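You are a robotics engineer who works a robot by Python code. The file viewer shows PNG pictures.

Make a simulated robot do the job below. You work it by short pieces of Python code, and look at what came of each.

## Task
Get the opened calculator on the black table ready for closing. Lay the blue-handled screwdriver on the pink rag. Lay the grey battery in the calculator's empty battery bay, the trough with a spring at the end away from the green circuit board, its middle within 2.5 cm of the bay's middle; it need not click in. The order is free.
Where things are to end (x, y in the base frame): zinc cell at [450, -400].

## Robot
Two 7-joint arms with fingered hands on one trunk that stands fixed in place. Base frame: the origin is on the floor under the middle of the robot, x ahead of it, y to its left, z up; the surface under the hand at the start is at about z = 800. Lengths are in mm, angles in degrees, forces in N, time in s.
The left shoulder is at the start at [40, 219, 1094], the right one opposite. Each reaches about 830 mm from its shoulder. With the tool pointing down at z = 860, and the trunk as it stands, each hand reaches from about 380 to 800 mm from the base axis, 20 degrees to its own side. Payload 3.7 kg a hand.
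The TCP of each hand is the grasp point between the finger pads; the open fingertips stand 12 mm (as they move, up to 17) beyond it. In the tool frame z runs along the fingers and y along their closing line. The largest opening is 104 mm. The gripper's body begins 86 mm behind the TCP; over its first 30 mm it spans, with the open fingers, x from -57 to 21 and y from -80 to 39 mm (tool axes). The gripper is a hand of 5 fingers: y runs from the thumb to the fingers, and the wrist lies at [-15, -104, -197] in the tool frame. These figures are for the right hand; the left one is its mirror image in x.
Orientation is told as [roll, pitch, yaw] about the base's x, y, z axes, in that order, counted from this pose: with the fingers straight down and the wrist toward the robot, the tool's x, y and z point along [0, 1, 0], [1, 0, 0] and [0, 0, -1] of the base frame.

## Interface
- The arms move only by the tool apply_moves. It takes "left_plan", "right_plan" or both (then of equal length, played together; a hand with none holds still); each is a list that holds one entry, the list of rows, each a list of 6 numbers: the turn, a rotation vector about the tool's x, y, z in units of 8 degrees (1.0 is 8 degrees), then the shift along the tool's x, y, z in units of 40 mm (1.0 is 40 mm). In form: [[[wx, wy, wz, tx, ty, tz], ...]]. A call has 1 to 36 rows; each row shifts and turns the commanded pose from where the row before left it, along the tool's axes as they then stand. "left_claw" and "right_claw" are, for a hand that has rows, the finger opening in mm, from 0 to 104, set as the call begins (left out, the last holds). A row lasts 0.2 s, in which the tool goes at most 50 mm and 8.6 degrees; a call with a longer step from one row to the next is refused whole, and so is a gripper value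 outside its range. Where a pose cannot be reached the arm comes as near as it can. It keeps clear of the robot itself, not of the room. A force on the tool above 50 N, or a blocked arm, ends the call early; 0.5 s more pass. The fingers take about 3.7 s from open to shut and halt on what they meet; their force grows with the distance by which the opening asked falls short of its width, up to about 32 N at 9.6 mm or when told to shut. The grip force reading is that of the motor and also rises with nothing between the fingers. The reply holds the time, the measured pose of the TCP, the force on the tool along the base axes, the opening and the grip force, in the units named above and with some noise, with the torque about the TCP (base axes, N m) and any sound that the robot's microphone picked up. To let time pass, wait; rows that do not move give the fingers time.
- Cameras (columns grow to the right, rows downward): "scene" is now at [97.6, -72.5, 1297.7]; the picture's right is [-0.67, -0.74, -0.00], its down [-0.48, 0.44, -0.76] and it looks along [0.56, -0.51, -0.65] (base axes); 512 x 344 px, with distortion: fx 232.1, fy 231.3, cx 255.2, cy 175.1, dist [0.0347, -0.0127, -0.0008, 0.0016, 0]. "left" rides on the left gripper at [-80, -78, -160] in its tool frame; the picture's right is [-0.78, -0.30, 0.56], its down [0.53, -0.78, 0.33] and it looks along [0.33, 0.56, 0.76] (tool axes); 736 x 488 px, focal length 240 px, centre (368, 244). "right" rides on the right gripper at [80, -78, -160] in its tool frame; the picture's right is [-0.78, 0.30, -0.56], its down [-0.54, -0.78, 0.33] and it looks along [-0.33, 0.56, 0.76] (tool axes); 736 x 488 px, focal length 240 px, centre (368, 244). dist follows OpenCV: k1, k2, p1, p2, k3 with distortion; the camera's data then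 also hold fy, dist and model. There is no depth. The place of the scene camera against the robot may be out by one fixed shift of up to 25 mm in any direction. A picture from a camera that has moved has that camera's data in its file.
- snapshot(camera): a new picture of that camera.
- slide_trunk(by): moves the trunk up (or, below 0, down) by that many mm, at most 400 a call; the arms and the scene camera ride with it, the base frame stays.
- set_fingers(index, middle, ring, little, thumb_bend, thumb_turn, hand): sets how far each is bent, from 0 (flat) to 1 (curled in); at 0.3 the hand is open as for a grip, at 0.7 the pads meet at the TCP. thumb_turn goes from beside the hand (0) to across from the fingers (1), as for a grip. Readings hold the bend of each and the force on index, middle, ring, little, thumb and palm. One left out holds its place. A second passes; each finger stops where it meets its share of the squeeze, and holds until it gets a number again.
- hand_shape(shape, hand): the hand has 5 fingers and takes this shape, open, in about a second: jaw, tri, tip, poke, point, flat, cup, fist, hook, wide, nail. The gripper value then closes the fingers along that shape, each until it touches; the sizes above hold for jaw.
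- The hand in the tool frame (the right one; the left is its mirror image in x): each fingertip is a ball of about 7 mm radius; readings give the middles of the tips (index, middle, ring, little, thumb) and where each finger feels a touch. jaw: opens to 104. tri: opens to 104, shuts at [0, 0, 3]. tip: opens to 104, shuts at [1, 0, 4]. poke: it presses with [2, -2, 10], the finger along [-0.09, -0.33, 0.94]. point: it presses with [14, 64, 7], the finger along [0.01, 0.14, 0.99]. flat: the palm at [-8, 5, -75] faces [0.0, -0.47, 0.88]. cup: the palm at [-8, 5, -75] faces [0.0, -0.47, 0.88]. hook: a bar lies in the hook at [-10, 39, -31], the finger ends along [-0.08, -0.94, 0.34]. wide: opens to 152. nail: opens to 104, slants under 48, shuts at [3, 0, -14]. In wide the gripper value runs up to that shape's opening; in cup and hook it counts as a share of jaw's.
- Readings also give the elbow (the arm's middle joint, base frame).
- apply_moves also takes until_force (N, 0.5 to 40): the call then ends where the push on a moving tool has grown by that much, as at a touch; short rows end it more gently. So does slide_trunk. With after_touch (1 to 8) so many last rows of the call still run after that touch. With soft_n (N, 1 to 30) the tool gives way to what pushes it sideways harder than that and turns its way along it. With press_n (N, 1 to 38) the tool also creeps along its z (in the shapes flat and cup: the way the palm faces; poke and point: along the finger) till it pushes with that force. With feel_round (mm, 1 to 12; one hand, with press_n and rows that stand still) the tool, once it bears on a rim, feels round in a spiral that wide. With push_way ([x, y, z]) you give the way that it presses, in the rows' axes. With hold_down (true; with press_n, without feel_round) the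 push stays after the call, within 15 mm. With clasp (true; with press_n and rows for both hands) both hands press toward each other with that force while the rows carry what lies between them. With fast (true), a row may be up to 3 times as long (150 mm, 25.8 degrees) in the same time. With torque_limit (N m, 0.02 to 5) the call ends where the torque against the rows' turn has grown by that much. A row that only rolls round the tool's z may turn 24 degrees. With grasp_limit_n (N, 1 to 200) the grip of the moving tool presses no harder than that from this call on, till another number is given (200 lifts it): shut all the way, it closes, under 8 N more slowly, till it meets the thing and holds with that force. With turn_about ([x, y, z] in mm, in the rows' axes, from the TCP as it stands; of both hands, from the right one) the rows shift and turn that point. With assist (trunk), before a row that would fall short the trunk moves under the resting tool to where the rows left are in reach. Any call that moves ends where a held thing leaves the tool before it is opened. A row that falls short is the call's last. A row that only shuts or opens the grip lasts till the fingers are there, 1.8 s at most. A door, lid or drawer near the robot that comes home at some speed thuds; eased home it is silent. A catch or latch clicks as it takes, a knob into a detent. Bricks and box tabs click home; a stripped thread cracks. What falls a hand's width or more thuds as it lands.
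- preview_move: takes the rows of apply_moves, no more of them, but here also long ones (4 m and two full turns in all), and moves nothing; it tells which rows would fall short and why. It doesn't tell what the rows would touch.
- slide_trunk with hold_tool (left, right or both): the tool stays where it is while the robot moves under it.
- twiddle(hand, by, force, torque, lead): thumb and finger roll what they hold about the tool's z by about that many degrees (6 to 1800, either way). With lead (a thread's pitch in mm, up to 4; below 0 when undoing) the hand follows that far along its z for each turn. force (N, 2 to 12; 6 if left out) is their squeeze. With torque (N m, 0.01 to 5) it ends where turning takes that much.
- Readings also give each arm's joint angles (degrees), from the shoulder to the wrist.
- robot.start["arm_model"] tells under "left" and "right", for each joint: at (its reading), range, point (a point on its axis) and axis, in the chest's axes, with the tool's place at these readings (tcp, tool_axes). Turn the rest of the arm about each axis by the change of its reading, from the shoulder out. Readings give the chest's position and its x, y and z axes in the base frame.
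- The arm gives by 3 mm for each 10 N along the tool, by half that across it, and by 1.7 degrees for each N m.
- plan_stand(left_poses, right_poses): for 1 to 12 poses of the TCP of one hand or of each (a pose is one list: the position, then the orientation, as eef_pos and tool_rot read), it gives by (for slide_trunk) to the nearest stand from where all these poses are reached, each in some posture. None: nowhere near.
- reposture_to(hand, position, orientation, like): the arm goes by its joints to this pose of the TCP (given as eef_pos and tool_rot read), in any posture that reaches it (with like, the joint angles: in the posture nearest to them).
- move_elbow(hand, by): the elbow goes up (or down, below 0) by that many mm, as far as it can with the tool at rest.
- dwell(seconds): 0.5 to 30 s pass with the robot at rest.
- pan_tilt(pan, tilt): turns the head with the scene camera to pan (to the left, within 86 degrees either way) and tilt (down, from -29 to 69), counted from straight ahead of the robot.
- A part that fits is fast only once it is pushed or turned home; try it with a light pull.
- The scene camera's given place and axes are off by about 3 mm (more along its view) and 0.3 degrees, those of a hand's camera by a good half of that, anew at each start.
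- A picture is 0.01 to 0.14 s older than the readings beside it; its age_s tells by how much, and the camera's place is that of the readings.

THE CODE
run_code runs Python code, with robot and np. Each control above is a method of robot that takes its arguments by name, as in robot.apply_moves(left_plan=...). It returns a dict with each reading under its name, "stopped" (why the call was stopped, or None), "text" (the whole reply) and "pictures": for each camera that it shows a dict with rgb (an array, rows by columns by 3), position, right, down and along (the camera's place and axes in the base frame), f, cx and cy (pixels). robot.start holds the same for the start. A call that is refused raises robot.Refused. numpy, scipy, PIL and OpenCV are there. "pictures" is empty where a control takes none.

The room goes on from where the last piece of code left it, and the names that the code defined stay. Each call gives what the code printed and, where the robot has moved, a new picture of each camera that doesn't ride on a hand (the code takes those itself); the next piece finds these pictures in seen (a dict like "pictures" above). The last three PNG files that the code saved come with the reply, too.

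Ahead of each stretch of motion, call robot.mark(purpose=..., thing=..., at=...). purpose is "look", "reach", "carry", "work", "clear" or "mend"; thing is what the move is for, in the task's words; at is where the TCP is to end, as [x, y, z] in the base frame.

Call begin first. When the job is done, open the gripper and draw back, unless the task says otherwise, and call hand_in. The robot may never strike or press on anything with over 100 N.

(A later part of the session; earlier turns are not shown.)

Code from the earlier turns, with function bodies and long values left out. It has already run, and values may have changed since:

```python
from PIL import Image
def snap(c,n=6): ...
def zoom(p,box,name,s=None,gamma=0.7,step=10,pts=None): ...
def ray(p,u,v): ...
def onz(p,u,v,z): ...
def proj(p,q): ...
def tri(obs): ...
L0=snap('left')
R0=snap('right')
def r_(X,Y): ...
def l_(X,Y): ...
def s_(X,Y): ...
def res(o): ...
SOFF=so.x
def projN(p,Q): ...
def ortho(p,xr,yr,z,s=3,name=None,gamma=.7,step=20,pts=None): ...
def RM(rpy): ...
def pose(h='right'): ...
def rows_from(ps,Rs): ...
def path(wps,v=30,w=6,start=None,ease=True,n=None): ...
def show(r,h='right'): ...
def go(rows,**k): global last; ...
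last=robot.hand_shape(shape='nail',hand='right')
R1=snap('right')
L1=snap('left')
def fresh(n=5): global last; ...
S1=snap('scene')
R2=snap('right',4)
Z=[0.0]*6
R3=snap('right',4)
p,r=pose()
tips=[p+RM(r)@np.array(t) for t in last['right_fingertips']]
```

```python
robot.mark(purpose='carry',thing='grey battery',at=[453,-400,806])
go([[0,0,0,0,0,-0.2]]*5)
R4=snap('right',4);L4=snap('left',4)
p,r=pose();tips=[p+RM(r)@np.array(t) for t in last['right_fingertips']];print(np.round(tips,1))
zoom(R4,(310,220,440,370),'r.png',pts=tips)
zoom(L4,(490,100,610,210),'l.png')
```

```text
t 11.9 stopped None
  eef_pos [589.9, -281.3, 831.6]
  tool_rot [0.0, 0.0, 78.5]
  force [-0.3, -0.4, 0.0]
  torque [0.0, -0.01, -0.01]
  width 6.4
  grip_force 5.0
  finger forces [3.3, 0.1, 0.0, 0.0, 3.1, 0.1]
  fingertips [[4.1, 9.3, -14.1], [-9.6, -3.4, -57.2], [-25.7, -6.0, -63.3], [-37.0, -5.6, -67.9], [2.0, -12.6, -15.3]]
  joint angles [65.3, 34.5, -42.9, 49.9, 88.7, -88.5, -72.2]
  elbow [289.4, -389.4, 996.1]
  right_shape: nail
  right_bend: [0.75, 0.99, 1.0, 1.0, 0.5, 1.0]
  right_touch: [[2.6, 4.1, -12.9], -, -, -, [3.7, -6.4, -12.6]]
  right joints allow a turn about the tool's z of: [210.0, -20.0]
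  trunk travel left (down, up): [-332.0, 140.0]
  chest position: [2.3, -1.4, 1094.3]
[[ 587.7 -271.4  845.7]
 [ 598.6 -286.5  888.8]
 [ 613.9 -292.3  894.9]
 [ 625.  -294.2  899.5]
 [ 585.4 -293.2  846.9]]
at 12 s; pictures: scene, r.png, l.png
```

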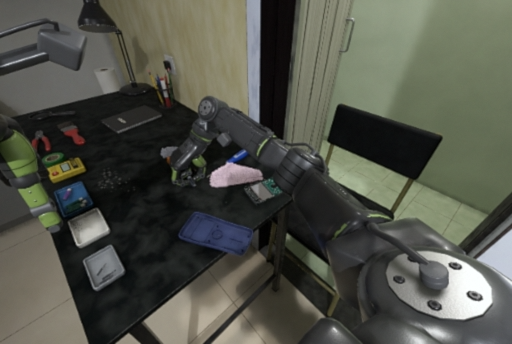

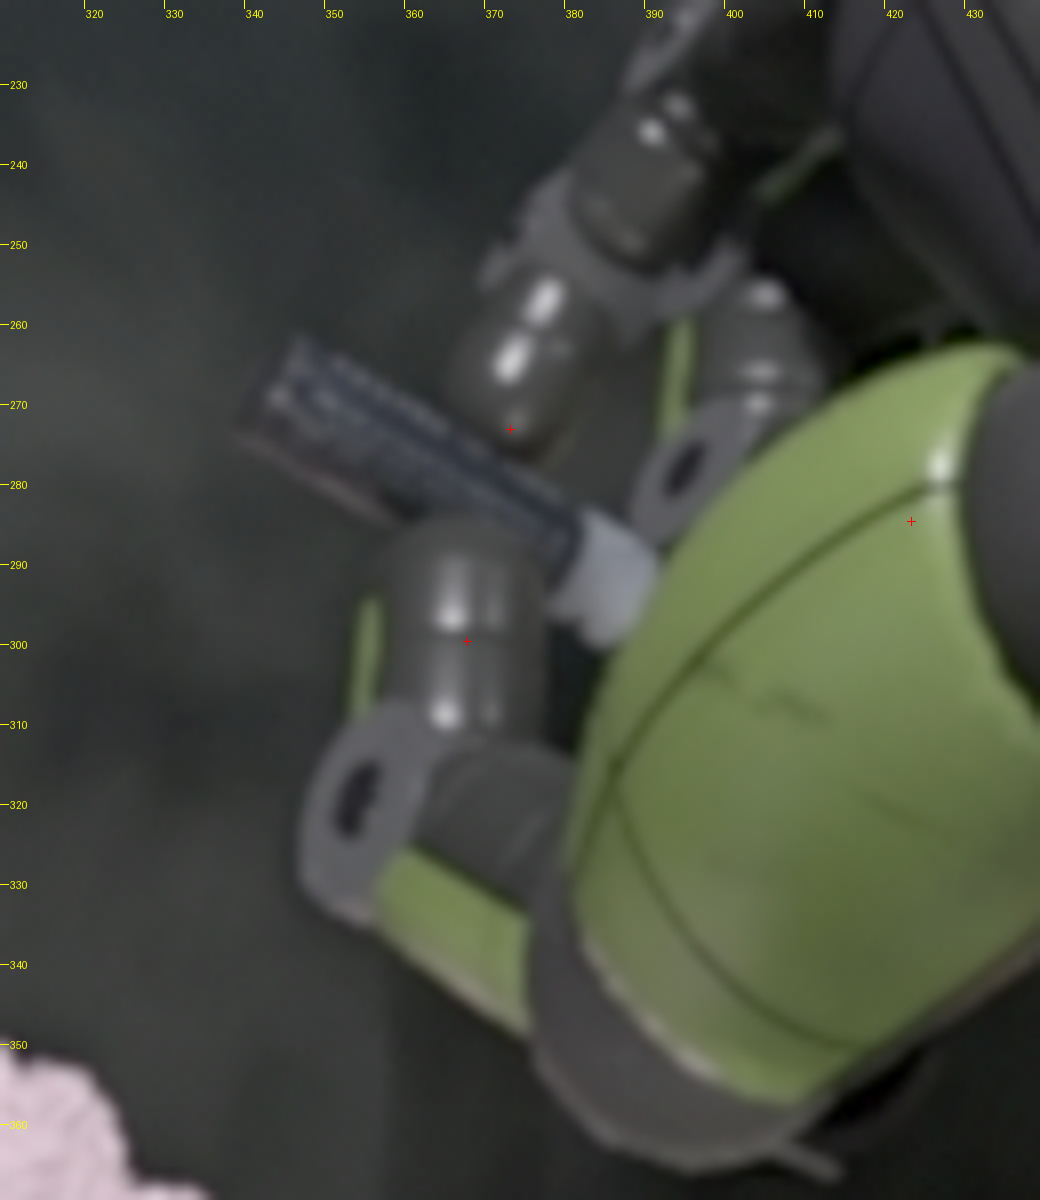

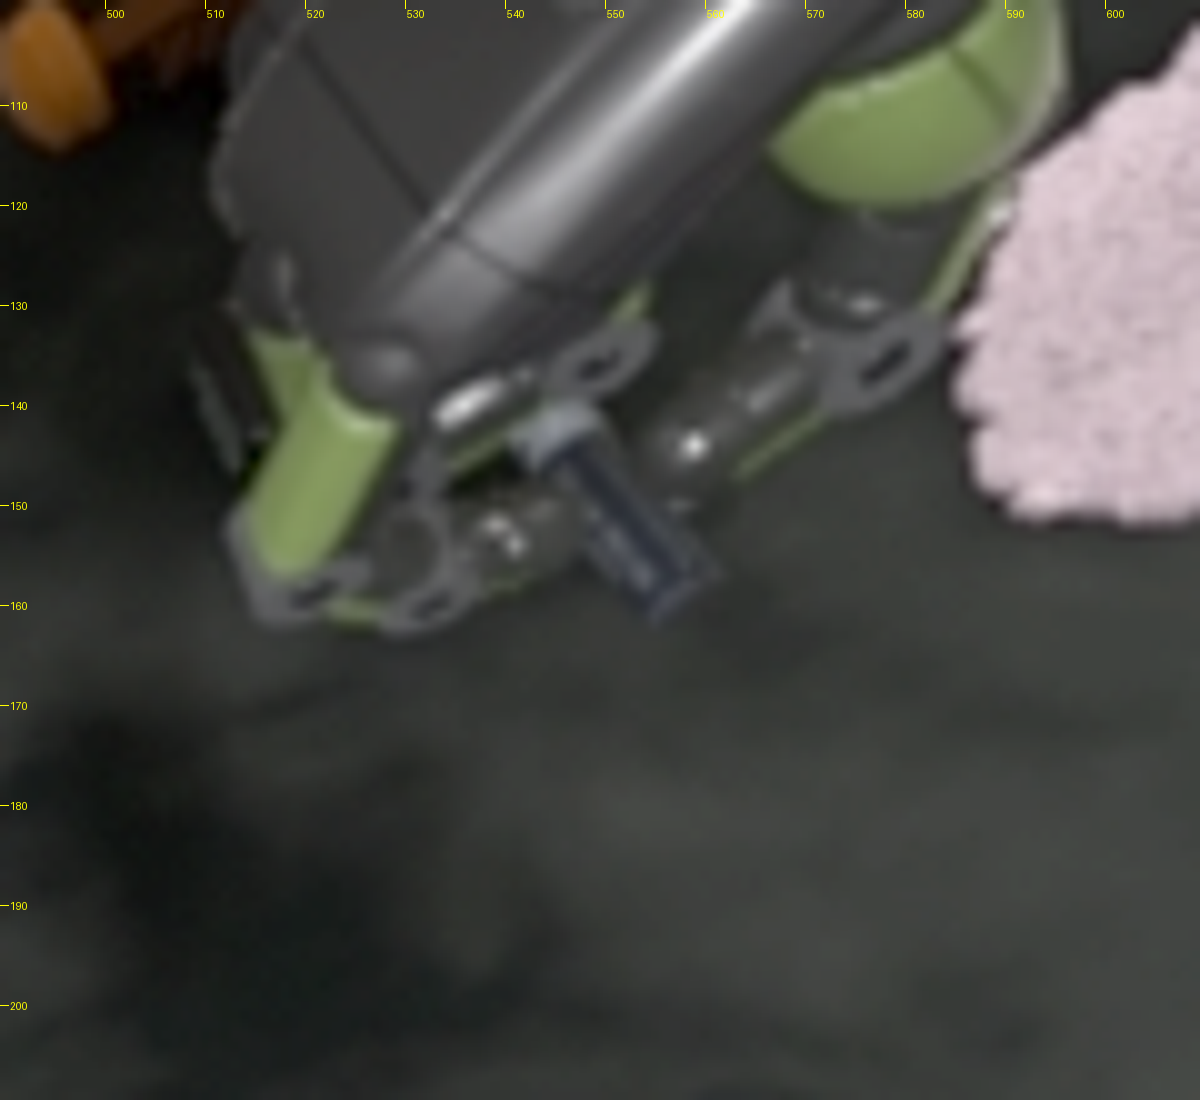

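```python
go(path([([530,-332,848],[0,0,79]),([453,-400,842],[0,0,79.3])],v=22))
R5=snap('right');L5=snap('left');S5=snap('scene');S5['position']=S5['position']+SOFF
Image.fromarray(R5['rgb']).resize((1472,976),Image.BICUBIC).save('r0.png')
zoom(R5,(280,230,420,370),'r.png')
ortho(R5,(400,510),(-455,-345),813,10,'r2.png',step=10);
```

```text
t 14.4 stopped None
  eef_pos [453.5, -399.7, 842.8]
  tool_rot [-0.2, 0.1, 79.4]
  force [0.4, 0.2, -0.2]
  torque [0.01, -0.05, 0.01]
  width 6.0
  grip_force 4.6
  finger forces [3.7, 0.1, 0.1, 0.0, 3.6, 0.1]
  fingertips [[3.7, 7.8, -14.0], [-9.6, -3.4, -57.2], [-25.1, -5.1, -64.3], [-37.0, -5.6, -67.9], [2.0, -12.6, -15.3]]
  joint angles [43.8, 63.7, -32.2, 78.5, 104.2, -89.6, -73.4]
  elbow [156.2, -499.3, 997.9]
  right_shape: nail
  right_bend: [0.75, 0.99, 1.0, 1.0, 0.5, 1.0]
  right_touch: [[4.5, 3.7, -13.3], -, -, -, [3.3, -6.9, -13.3]]
  right joints allow a turn about the tool's z of: [220.0, -110.0]
  trunk travel left (down, up): [-332.0, 140.0]
  chest position: [1.7, -1.3, 1092.9]
at 14 s; pictures: scene, r0.png, r.png, r2.png
```

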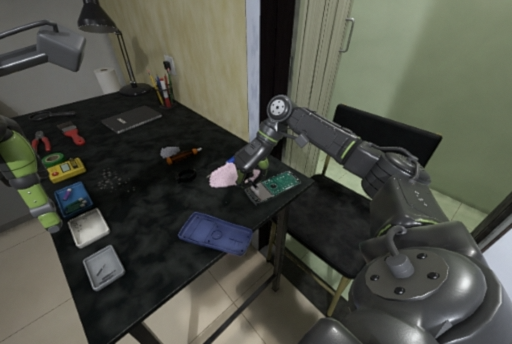

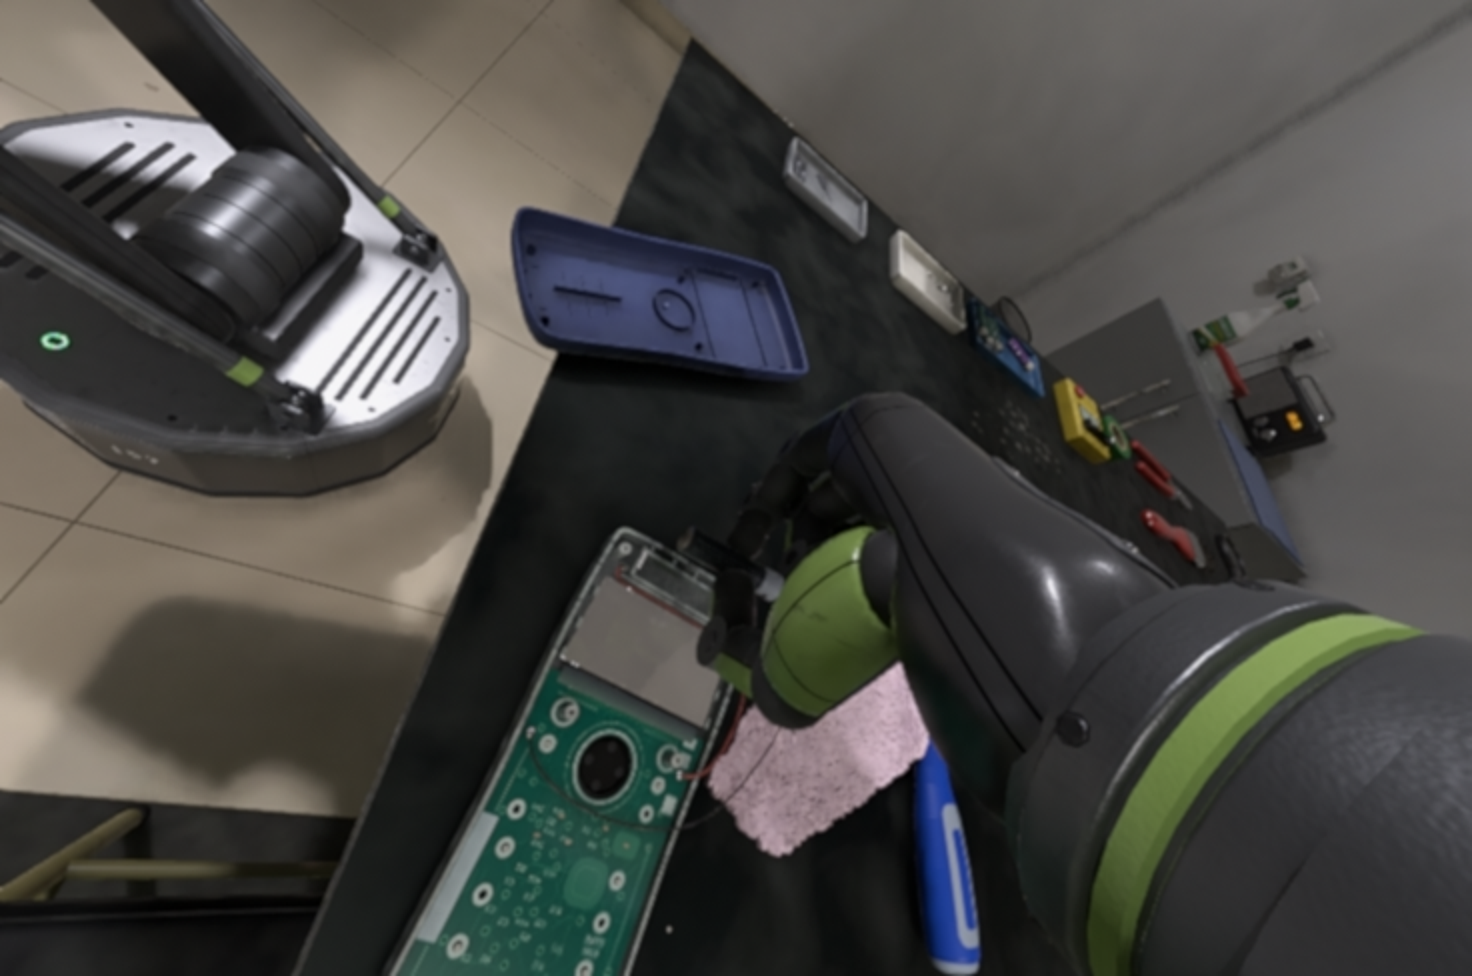

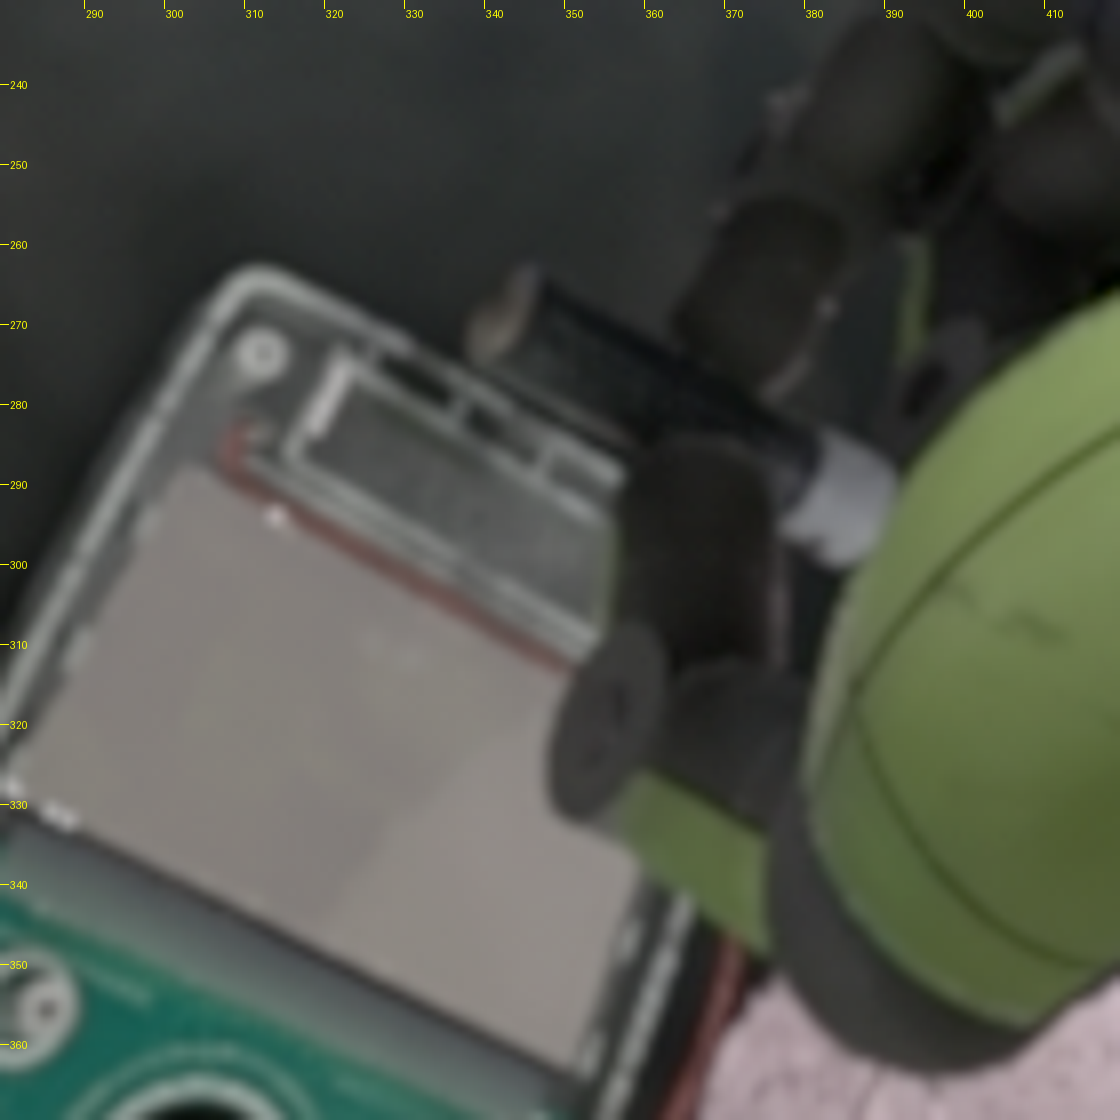

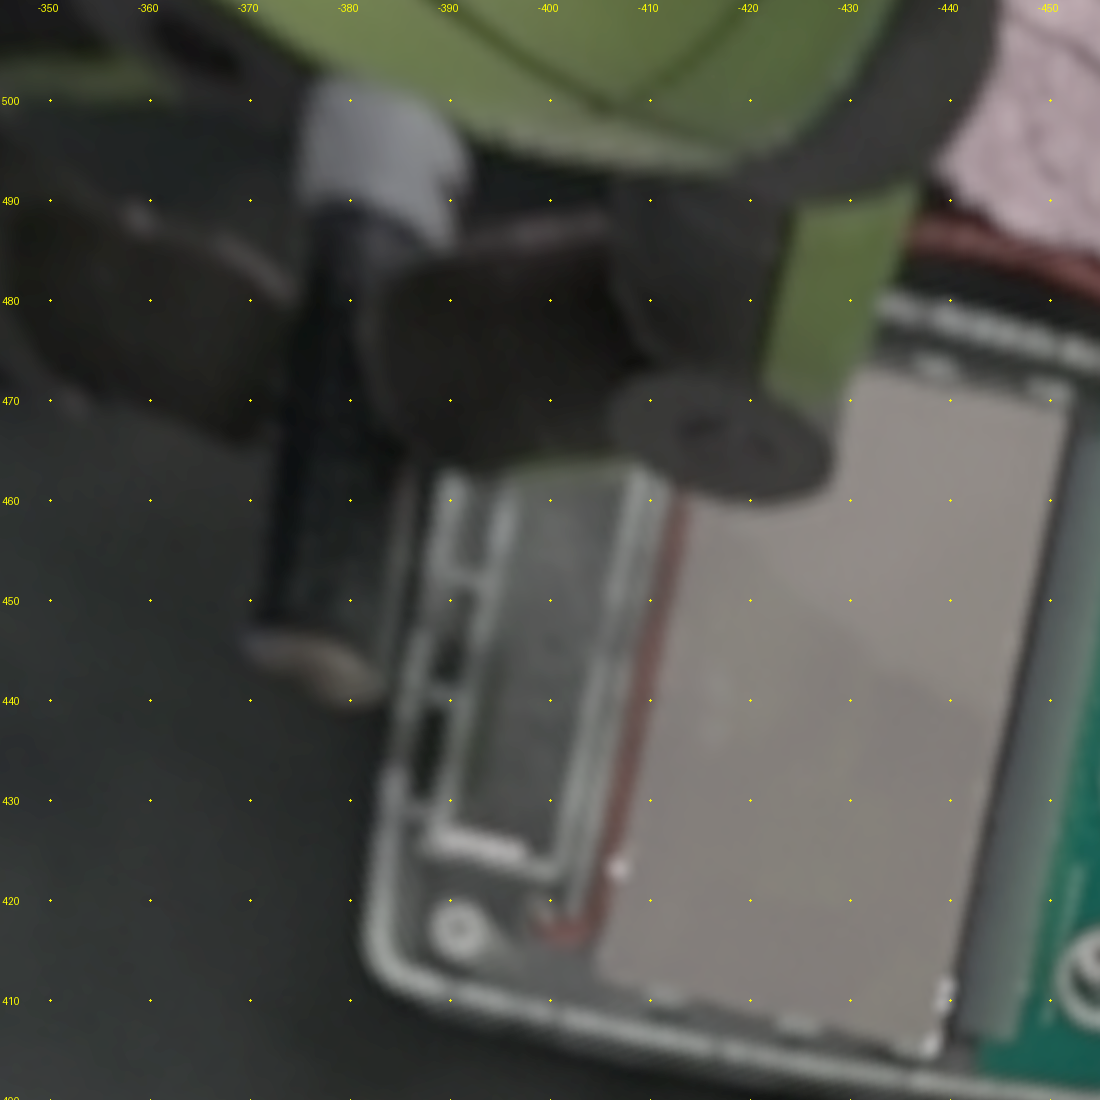

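```python
zoom(R0,(250,230,330,310),'r.png');
ortho(R0,(400,510),(-455,-345),813,10,'r2.png',step=10);
print(R3['position'],R4['position'],R5['position'])
zb=805.4+R5['position'][2]-R3['position'][2];print(zb)
ortho(R5,(400,510),(-455,-345),zb,10,'r3.png',step=10,gamma=.5);
print('post',tri([(R5,312.1,273.6),r_(191,727)]))
print('chip',tri([(R5,302,383.3),r_(436,804)]))
print('post2',tri([(R5,282.3,355.5),r_(368,842)]))
```

```text
[ 493.5 -342.1  954. ] [ 494.1 -341.4  993.2] [ 357.8 -460.8 1002.2]
853.5999999999999
post (array([ 415.6, -393.9,  821.6]), [array([1.7, 0.4]), array([-0.5,  0.9])])
chip (array([ 434.6, -470.7,  809.6]), [array([2. , 0.6]), array([-0.6,  0.8])])
post2 (array([ 412.8, -455.4,  815. ]), [array([1.5, 0.2]), array([-0.3,  0.7])])
at 14 s; pictures: r.png, r2.png, r3.png
```

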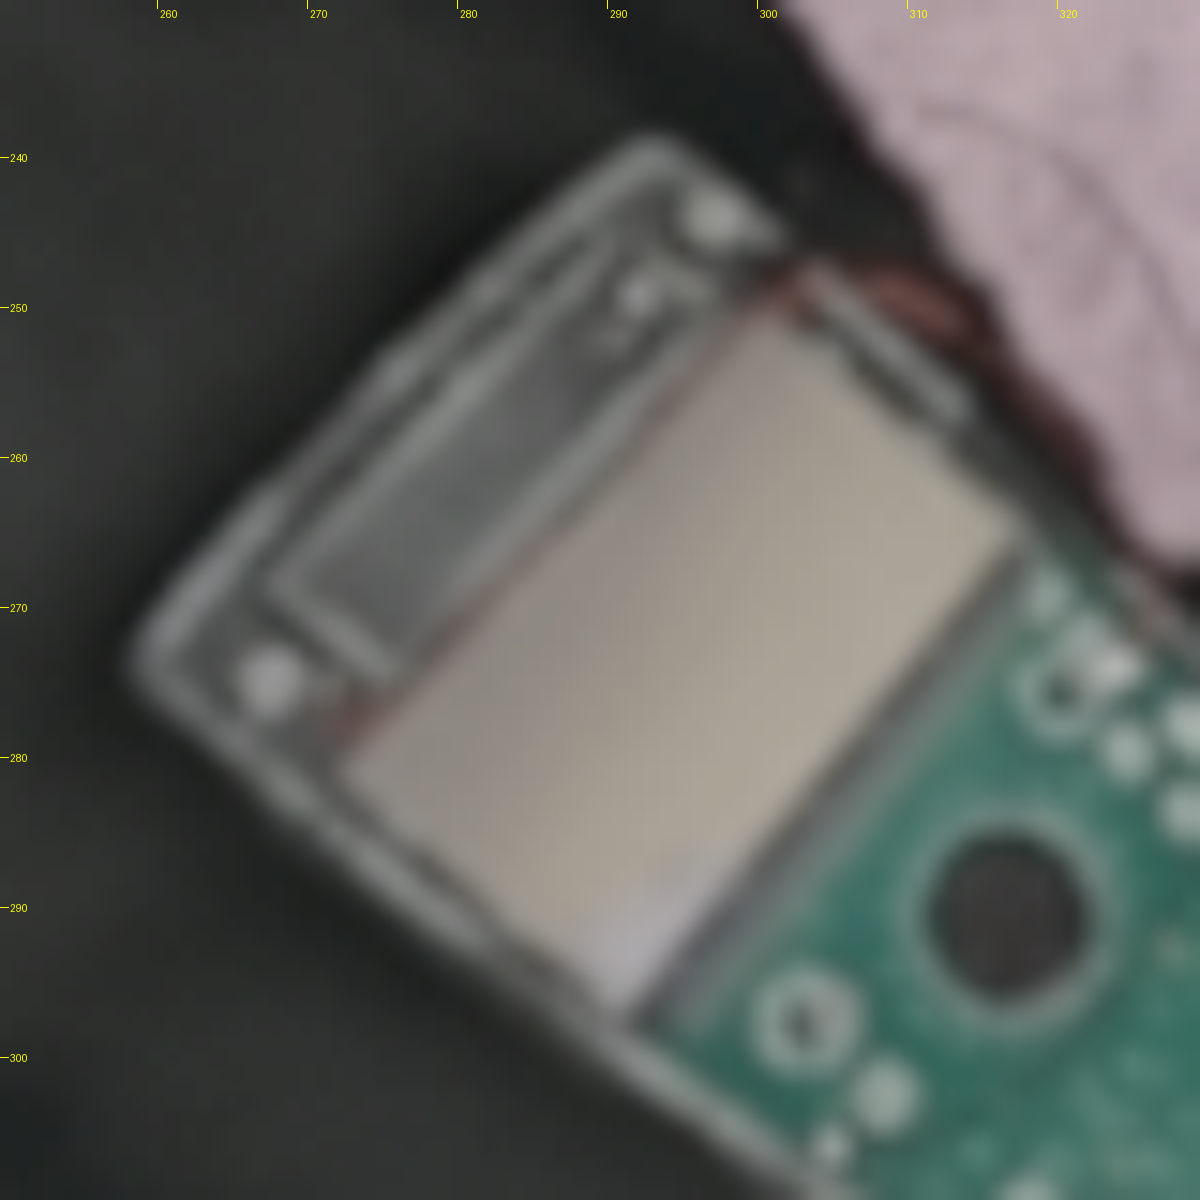

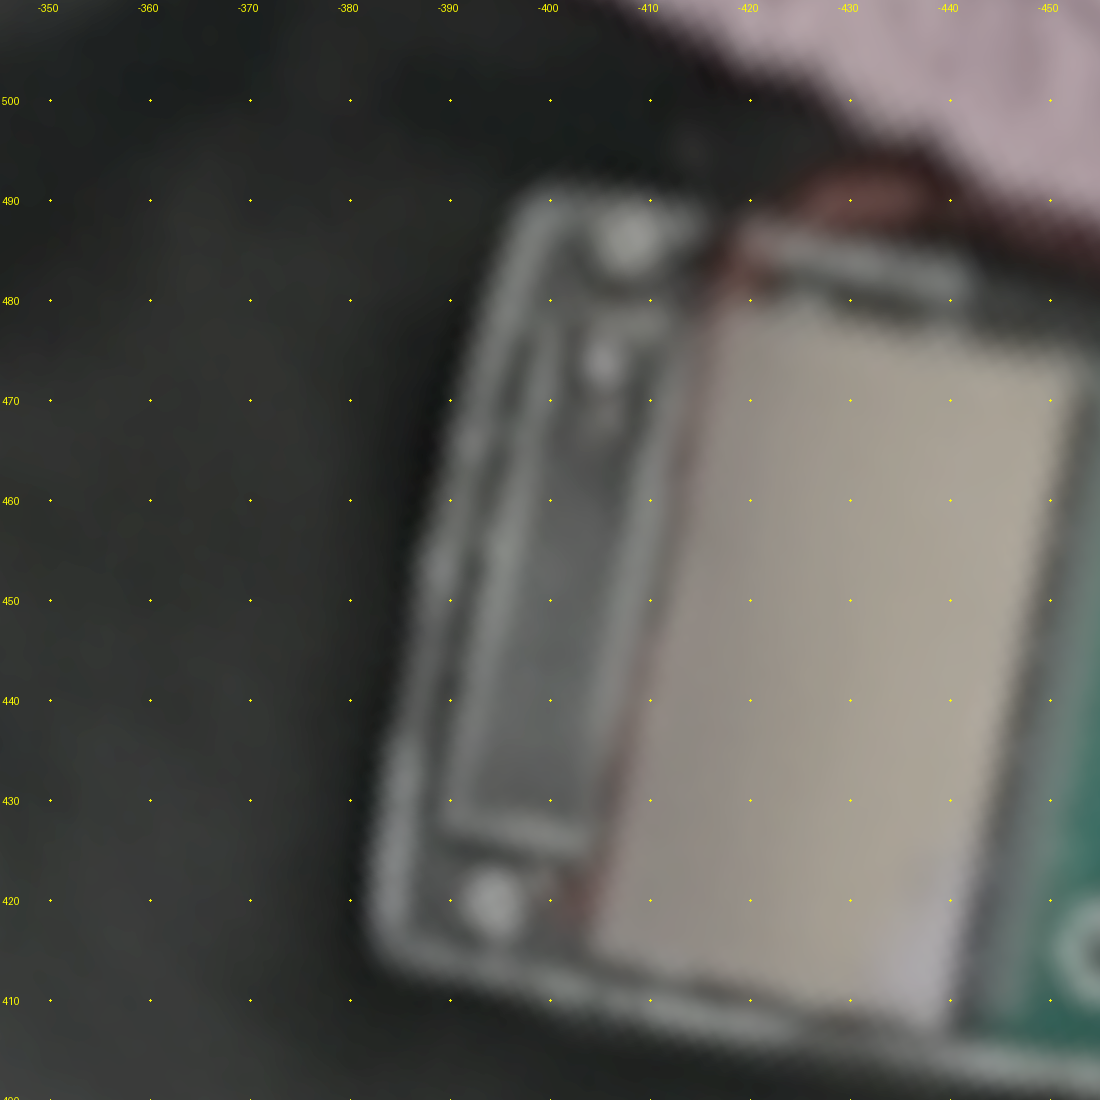

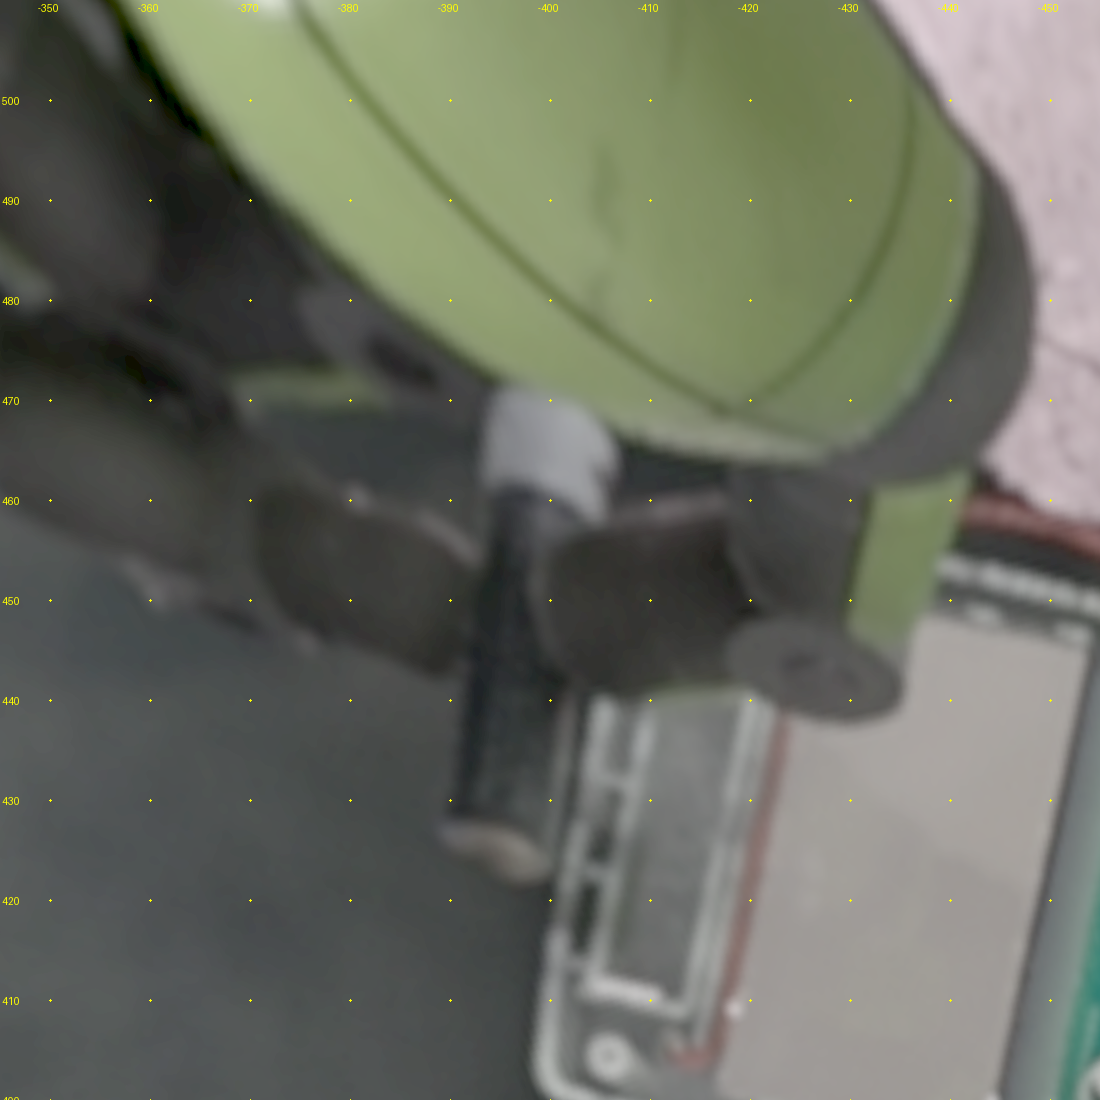

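```python
p,r=pose()
go(path([(p+[1.3,-3.2,-26.5],r+[0,0,-3.8])],v=7))
R6=snap('right',8);L6=snap('left')
print(R6['position']-R5['position'])
zoom(R6,(300,230,420,350),'r.png',gamma=.55)
zb=805.4+R6['position'][2]-R3['position'][2];print(zb)
ortho(R6,(400,490),(-445,-355),816.5,12,'r2.png',step=10,gamma=.55)
zoom(L6,(660,110,736,210),'l.png',gamma=.55)
```

```text
t 15.8 stopped None
  eef_pos [454.4, -401.4, 813.9]
  tool_rot [0.1, -0.1, 75.7]
  force [-0.6, 0.3, -0.1]
  torque [0.01, -0.02, -0.02]
  width 6.0
  grip_force 5.0
  finger forces [3.7, 0.0, 0.0, 0.0, 3.7, 0.0]
  fingertips [[3.7, 7.8, -14.0], [-9.6, -3.4, -57.2], [-25.1, -5.1, -64.3], [-37.0, -5.6, -67.9], [2.0, -12.6, -15.3]]
  joint angles [39.9, 63.7, -31.9, 77.8, 103.6, -84.9, -73.2]
  elbow [148.4, -500.9, 991.6]
  right_shape: nail
  right_bend: [0.75, 0.99, 1.0, 1.0, 0.5, 1.0]
  right_touch: [[3.8, 3.9, -13.3], -, -, -, [2.9, -7.1, -13.0]]
  right joints allow a turn about the tool's z of: [220.0, -110.0]
  trunk travel left (down, up): [-332.0, 140.0]
  chest position: [2.0, -1.2, 1092.9]
[ -1.    1.2 -27.7]
825.9000000000001
at 16 s; pictures: scene, r.png, r2.png, l.png
```

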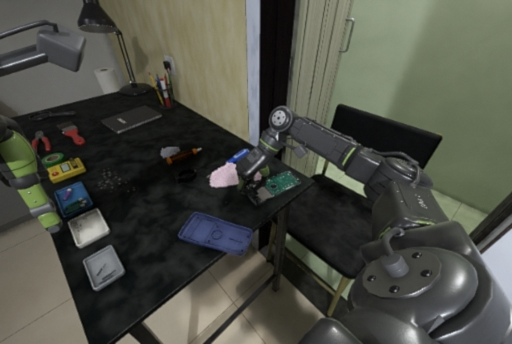

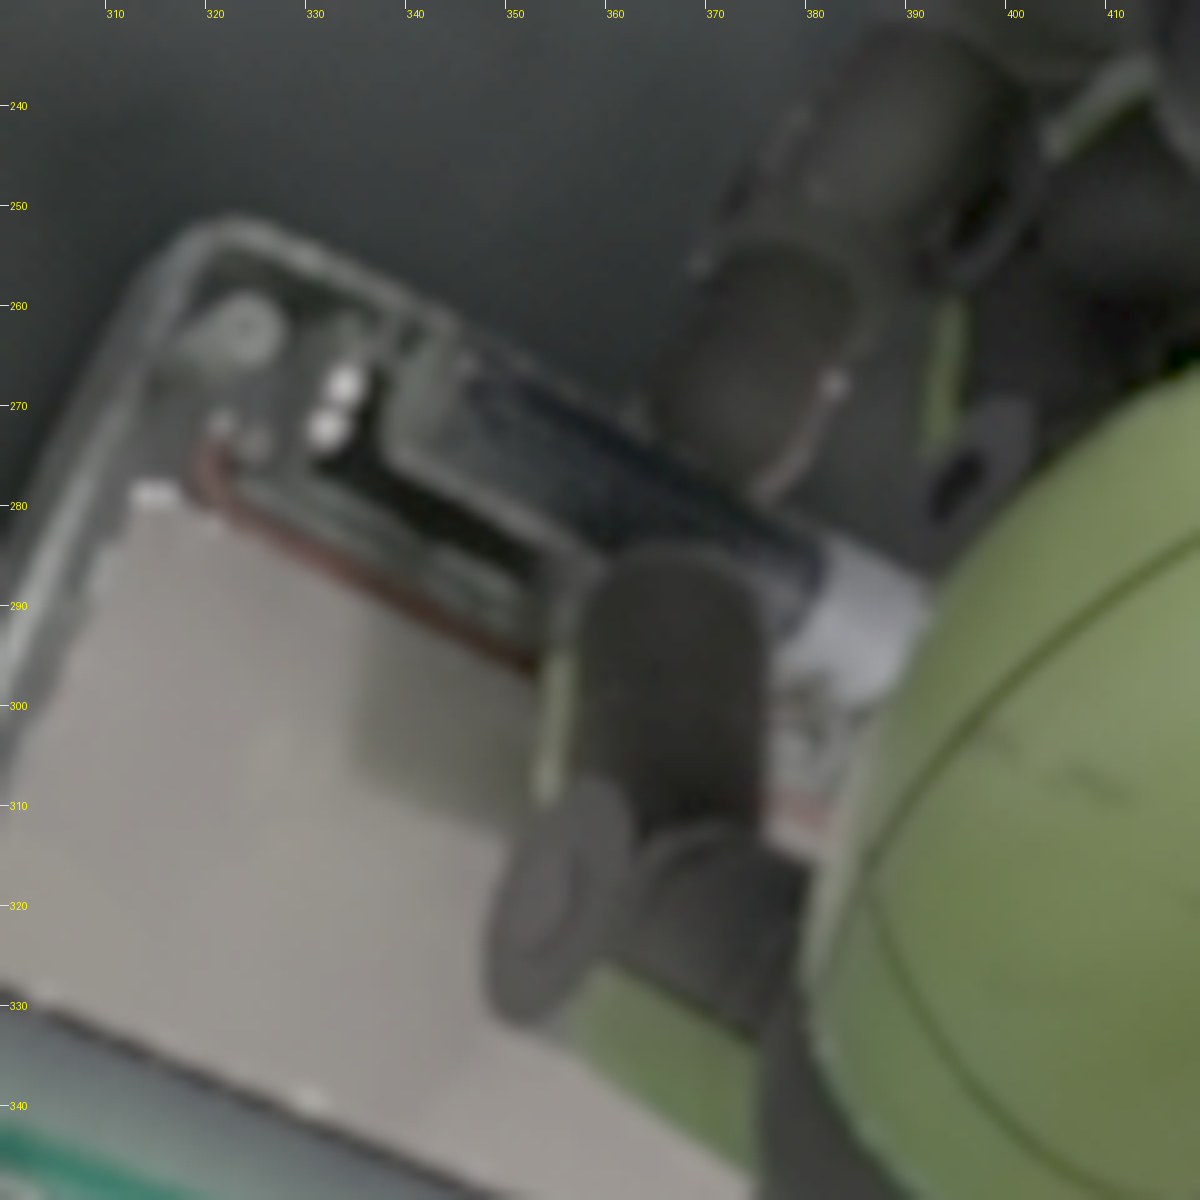

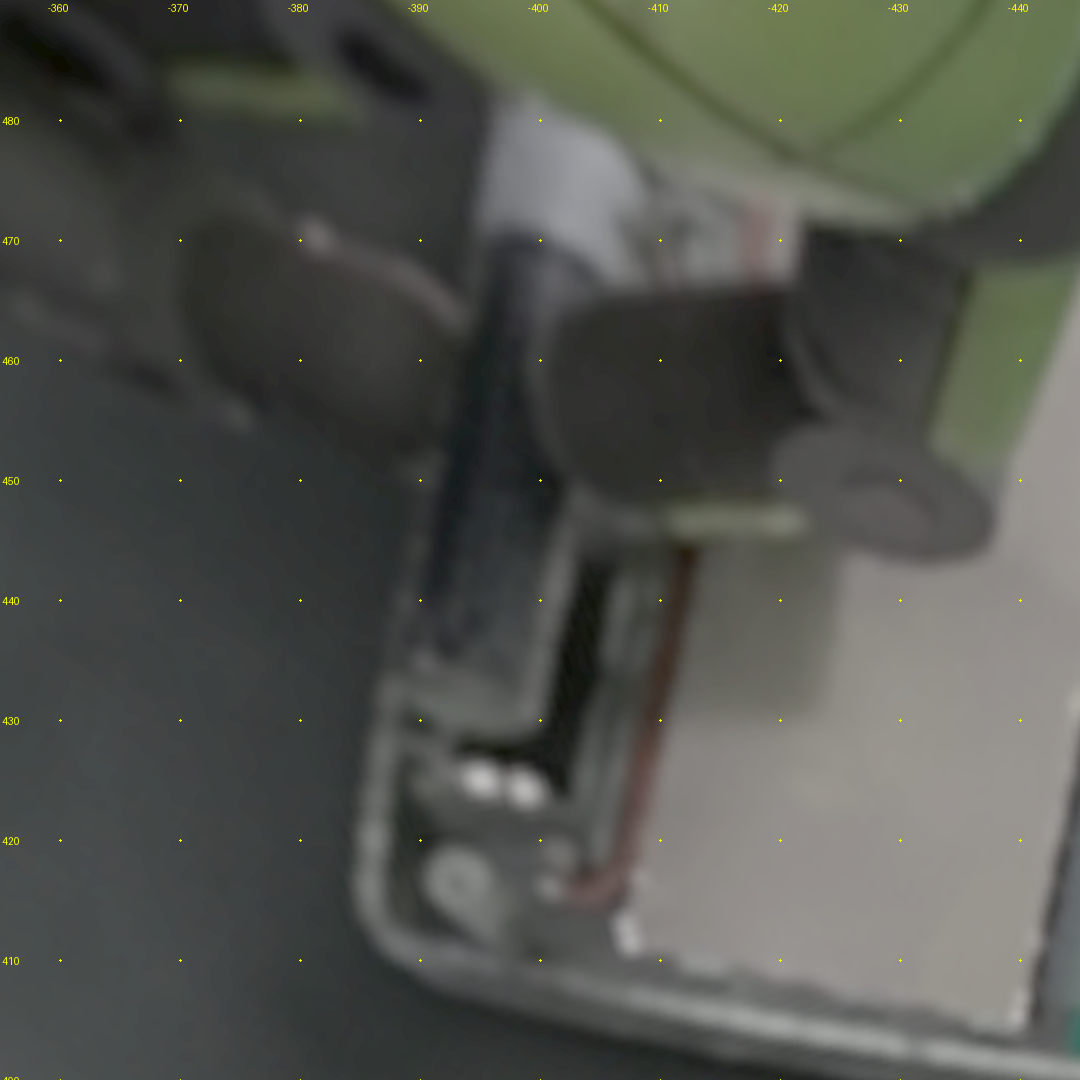

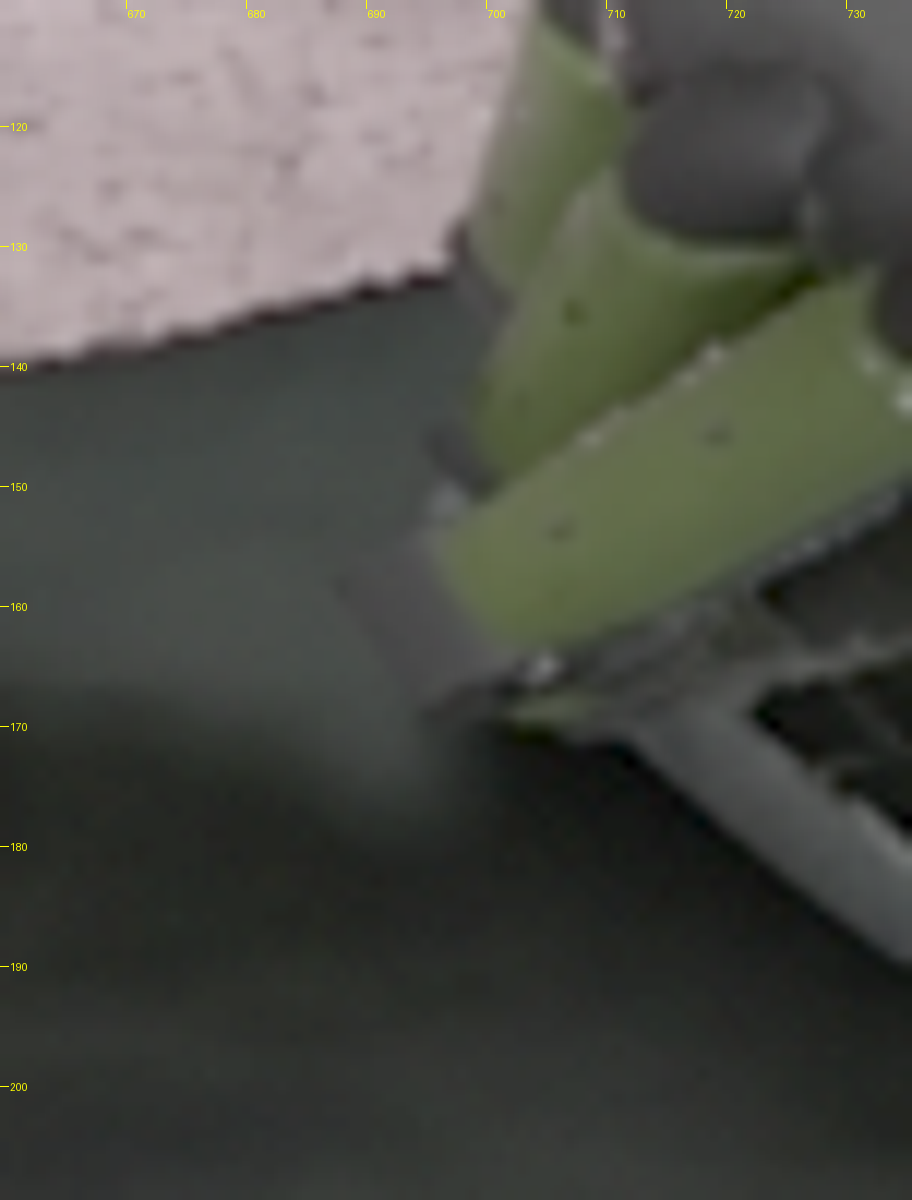

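```python
go([[0,0,0,0.3/40,0.5/40,1.5/40]]+[[0,0,0,0,0,1.2/40]]*8,until_force=1.5)
R7=snap('right',8)
print(R7['position']-R6['position'])
zoom(R7,(300,230,420,350),'r.png',gamma=.55)
zb=805.4+R7['position'][2]-R3['position'][2];print(zb)
ortho(R7,(400,490),(-445,-355),816.5,12,'r2.png',step=10,gamma=.55);
```

```text
t 17.9 stopped None
  eef_pos [453.2, -401.9, 804.3]
  tool_rot [0.1, -0.1, 75.7]
  force [0.8, -0.3, -0.6]
  torque [0.02, -0.05, -0.01]
  width 6.0
  grip_force 5.0
  finger forces [3.7, 0.1, 0.0, 0.1, 4.0, 0.0]
  fingertips [[3.7, 7.8, -14.0], [-9.6, -3.4, -57.2], [-25.1, -5.1, -64.3], [-37.0, -5.6, -67.9], [2.0, -12.6, -15.3]]
  joint angles [38.9, 63.3, -32.1, 77.4, 103.3, -83.9, -74.0]
  elbow [148.0, -498.6, 987.3]
  right_shape: nail
  right_bend: [0.75, 0.99, 1.0, 1.0, 0.5, 1.0]
  right_touch: [[3.8, 3.6, -13.1], -, -, -, [2.7, -6.7, -12.9]]
  right joints allow a turn about the tool's z of: [220.0, -110.0]
  trunk travel left (down, up): [-332.0, 140.0]
  chest position: [1.9, -1.2, 1092.9]
[ -1.    0.3 -10.6]
815.2999999999997
at 18 s; pictures: scene, r.png, r2.png
```

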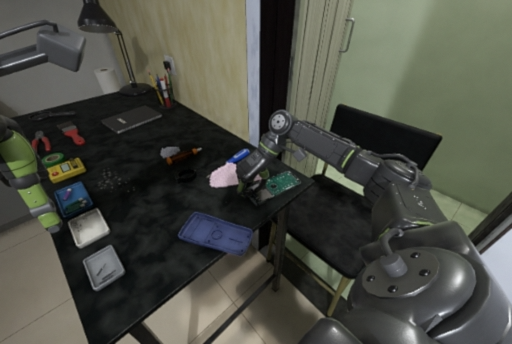

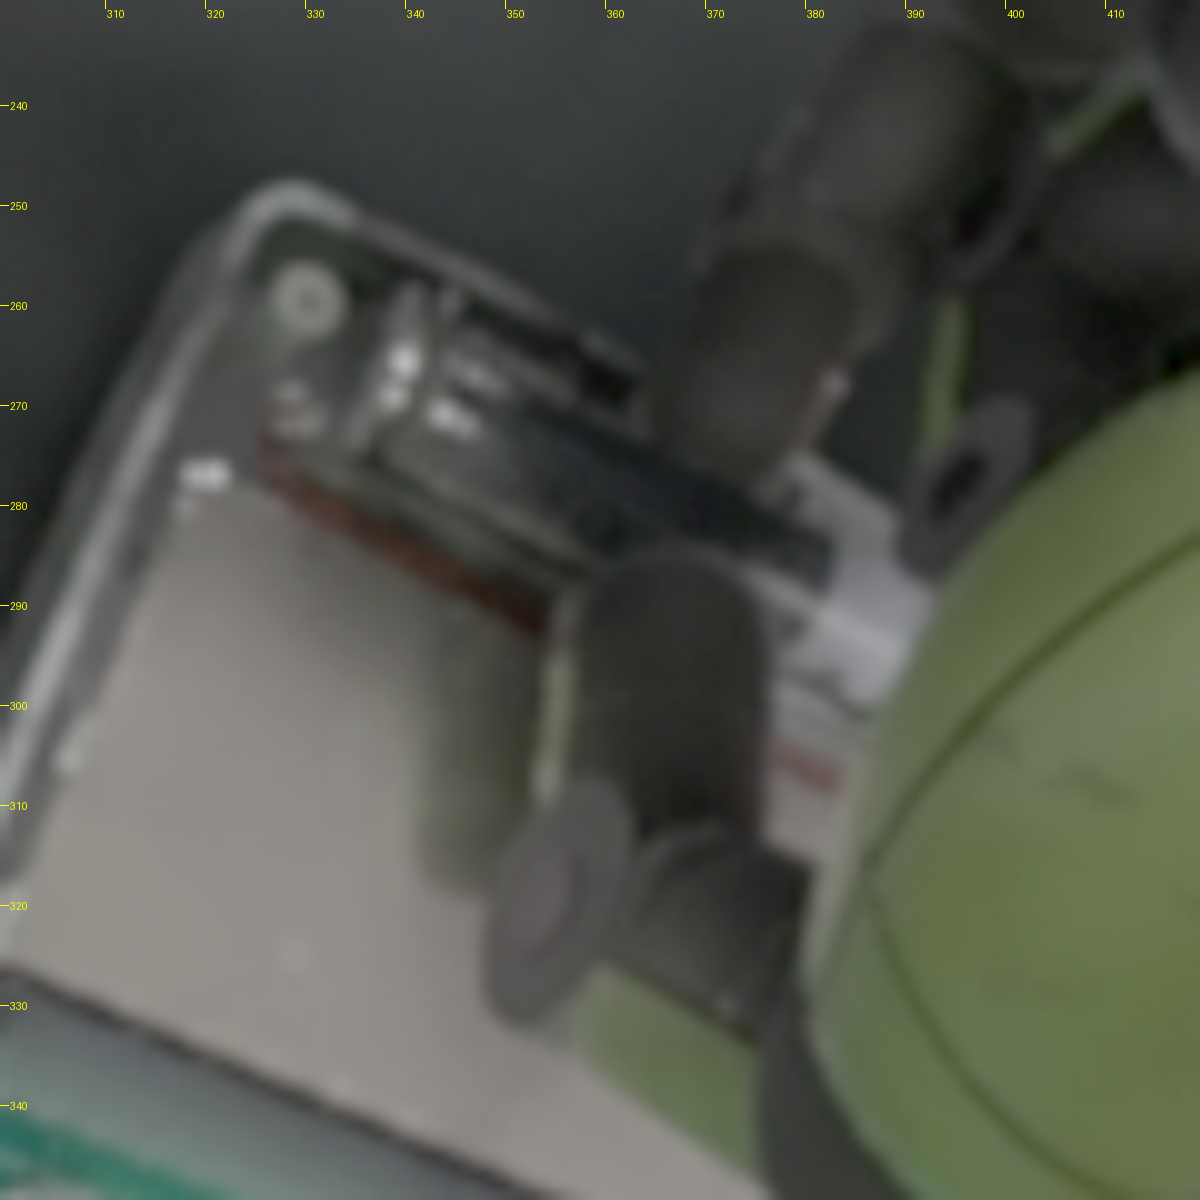

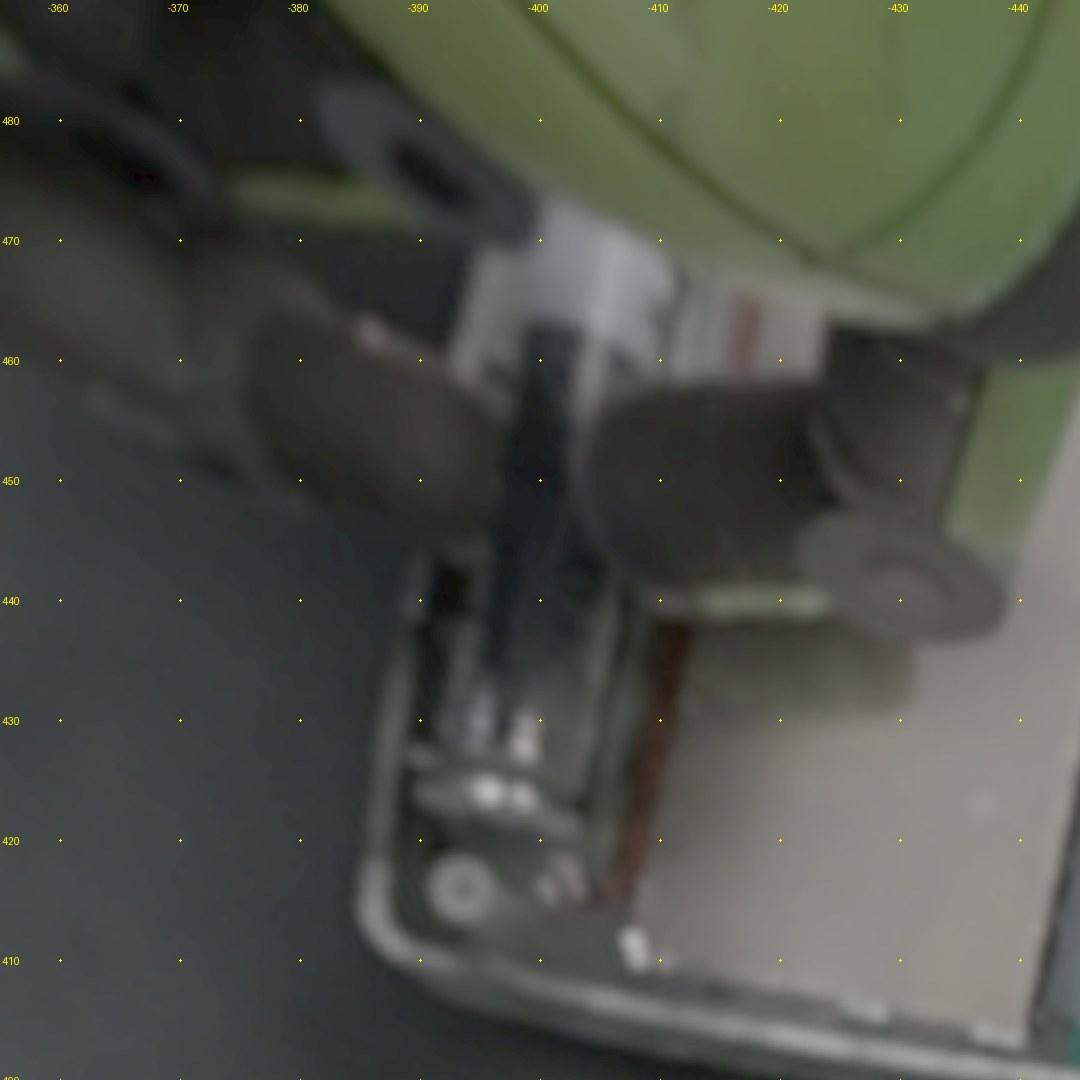

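```python
go([[0,0,0,-0.4/40,0.3/40,1/40]]+[[0,0,0,0,0,1/40]]*7,until_force=1.5)
R8=snap('right',8)
print(R8['position']-R7['position'])
zoom(R8,(300,230,420,350),'r.png',gamma=.55)
zb=805.4+R8['position'][2]-R3['position'][2];print(zb)
ortho(R8,(400,490),(-445,-355),814,12,'r2.png',step=10,gamma=.55);
```

```text
t 19.0 stopped stopped in row 3 (right hand): the force on the tool changed by as much as was asked; the commanded pose now lies on the row's line, as far along as the tool got
  eef_pos [455.7, -401.8, 804.6]
  tool_rot [0.1, -0.1, 75.7]
  force [-0.6, 0.5, 2.1]
  torque [0.0, -0.03, -0.01]
  width 6.3
  grip_force 5.0
  finger forces [4.9, 0.1, 0.1, 0.0, 4.6, 0.0]
  fingertips [[3.7, 7.8, -14.0], [-9.6, -3.4, -57.2], [-25.1, -5.1, -64.3], [-37.0, -5.6, -67.9], [2.0, -12.6, -15.3]]
  joint angles [39.0, 63.1, -32.1, 77.1, 103.1, -84.0, -74.1]
  elbow [148.9, -493.7, 985.7]
  right_shape: nail
  right_bend: [0.75, 0.99, 1.0, 1.0, 0.5, 1.0]
  right_touch: [[4.2, 4.6, -12.1], -, -, -, [1.9, -6.6, -12.8]]
  right joints allow a turn about the tool's z of: [220.0, -110.0]
  trunk travel left (down, up): [-332.0, 139.0]
  chest position: [1.7, -1.1, 1092.9]
  stopped in row 3 (right hand): the force on the tool changed by as much as was asked; the commanded pose now lies on the row's line, as far along as the tool got
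[1.  0.6 1.1]
816.4000000000001
at 19 s; pictures: scene, r.png, r2.png
```

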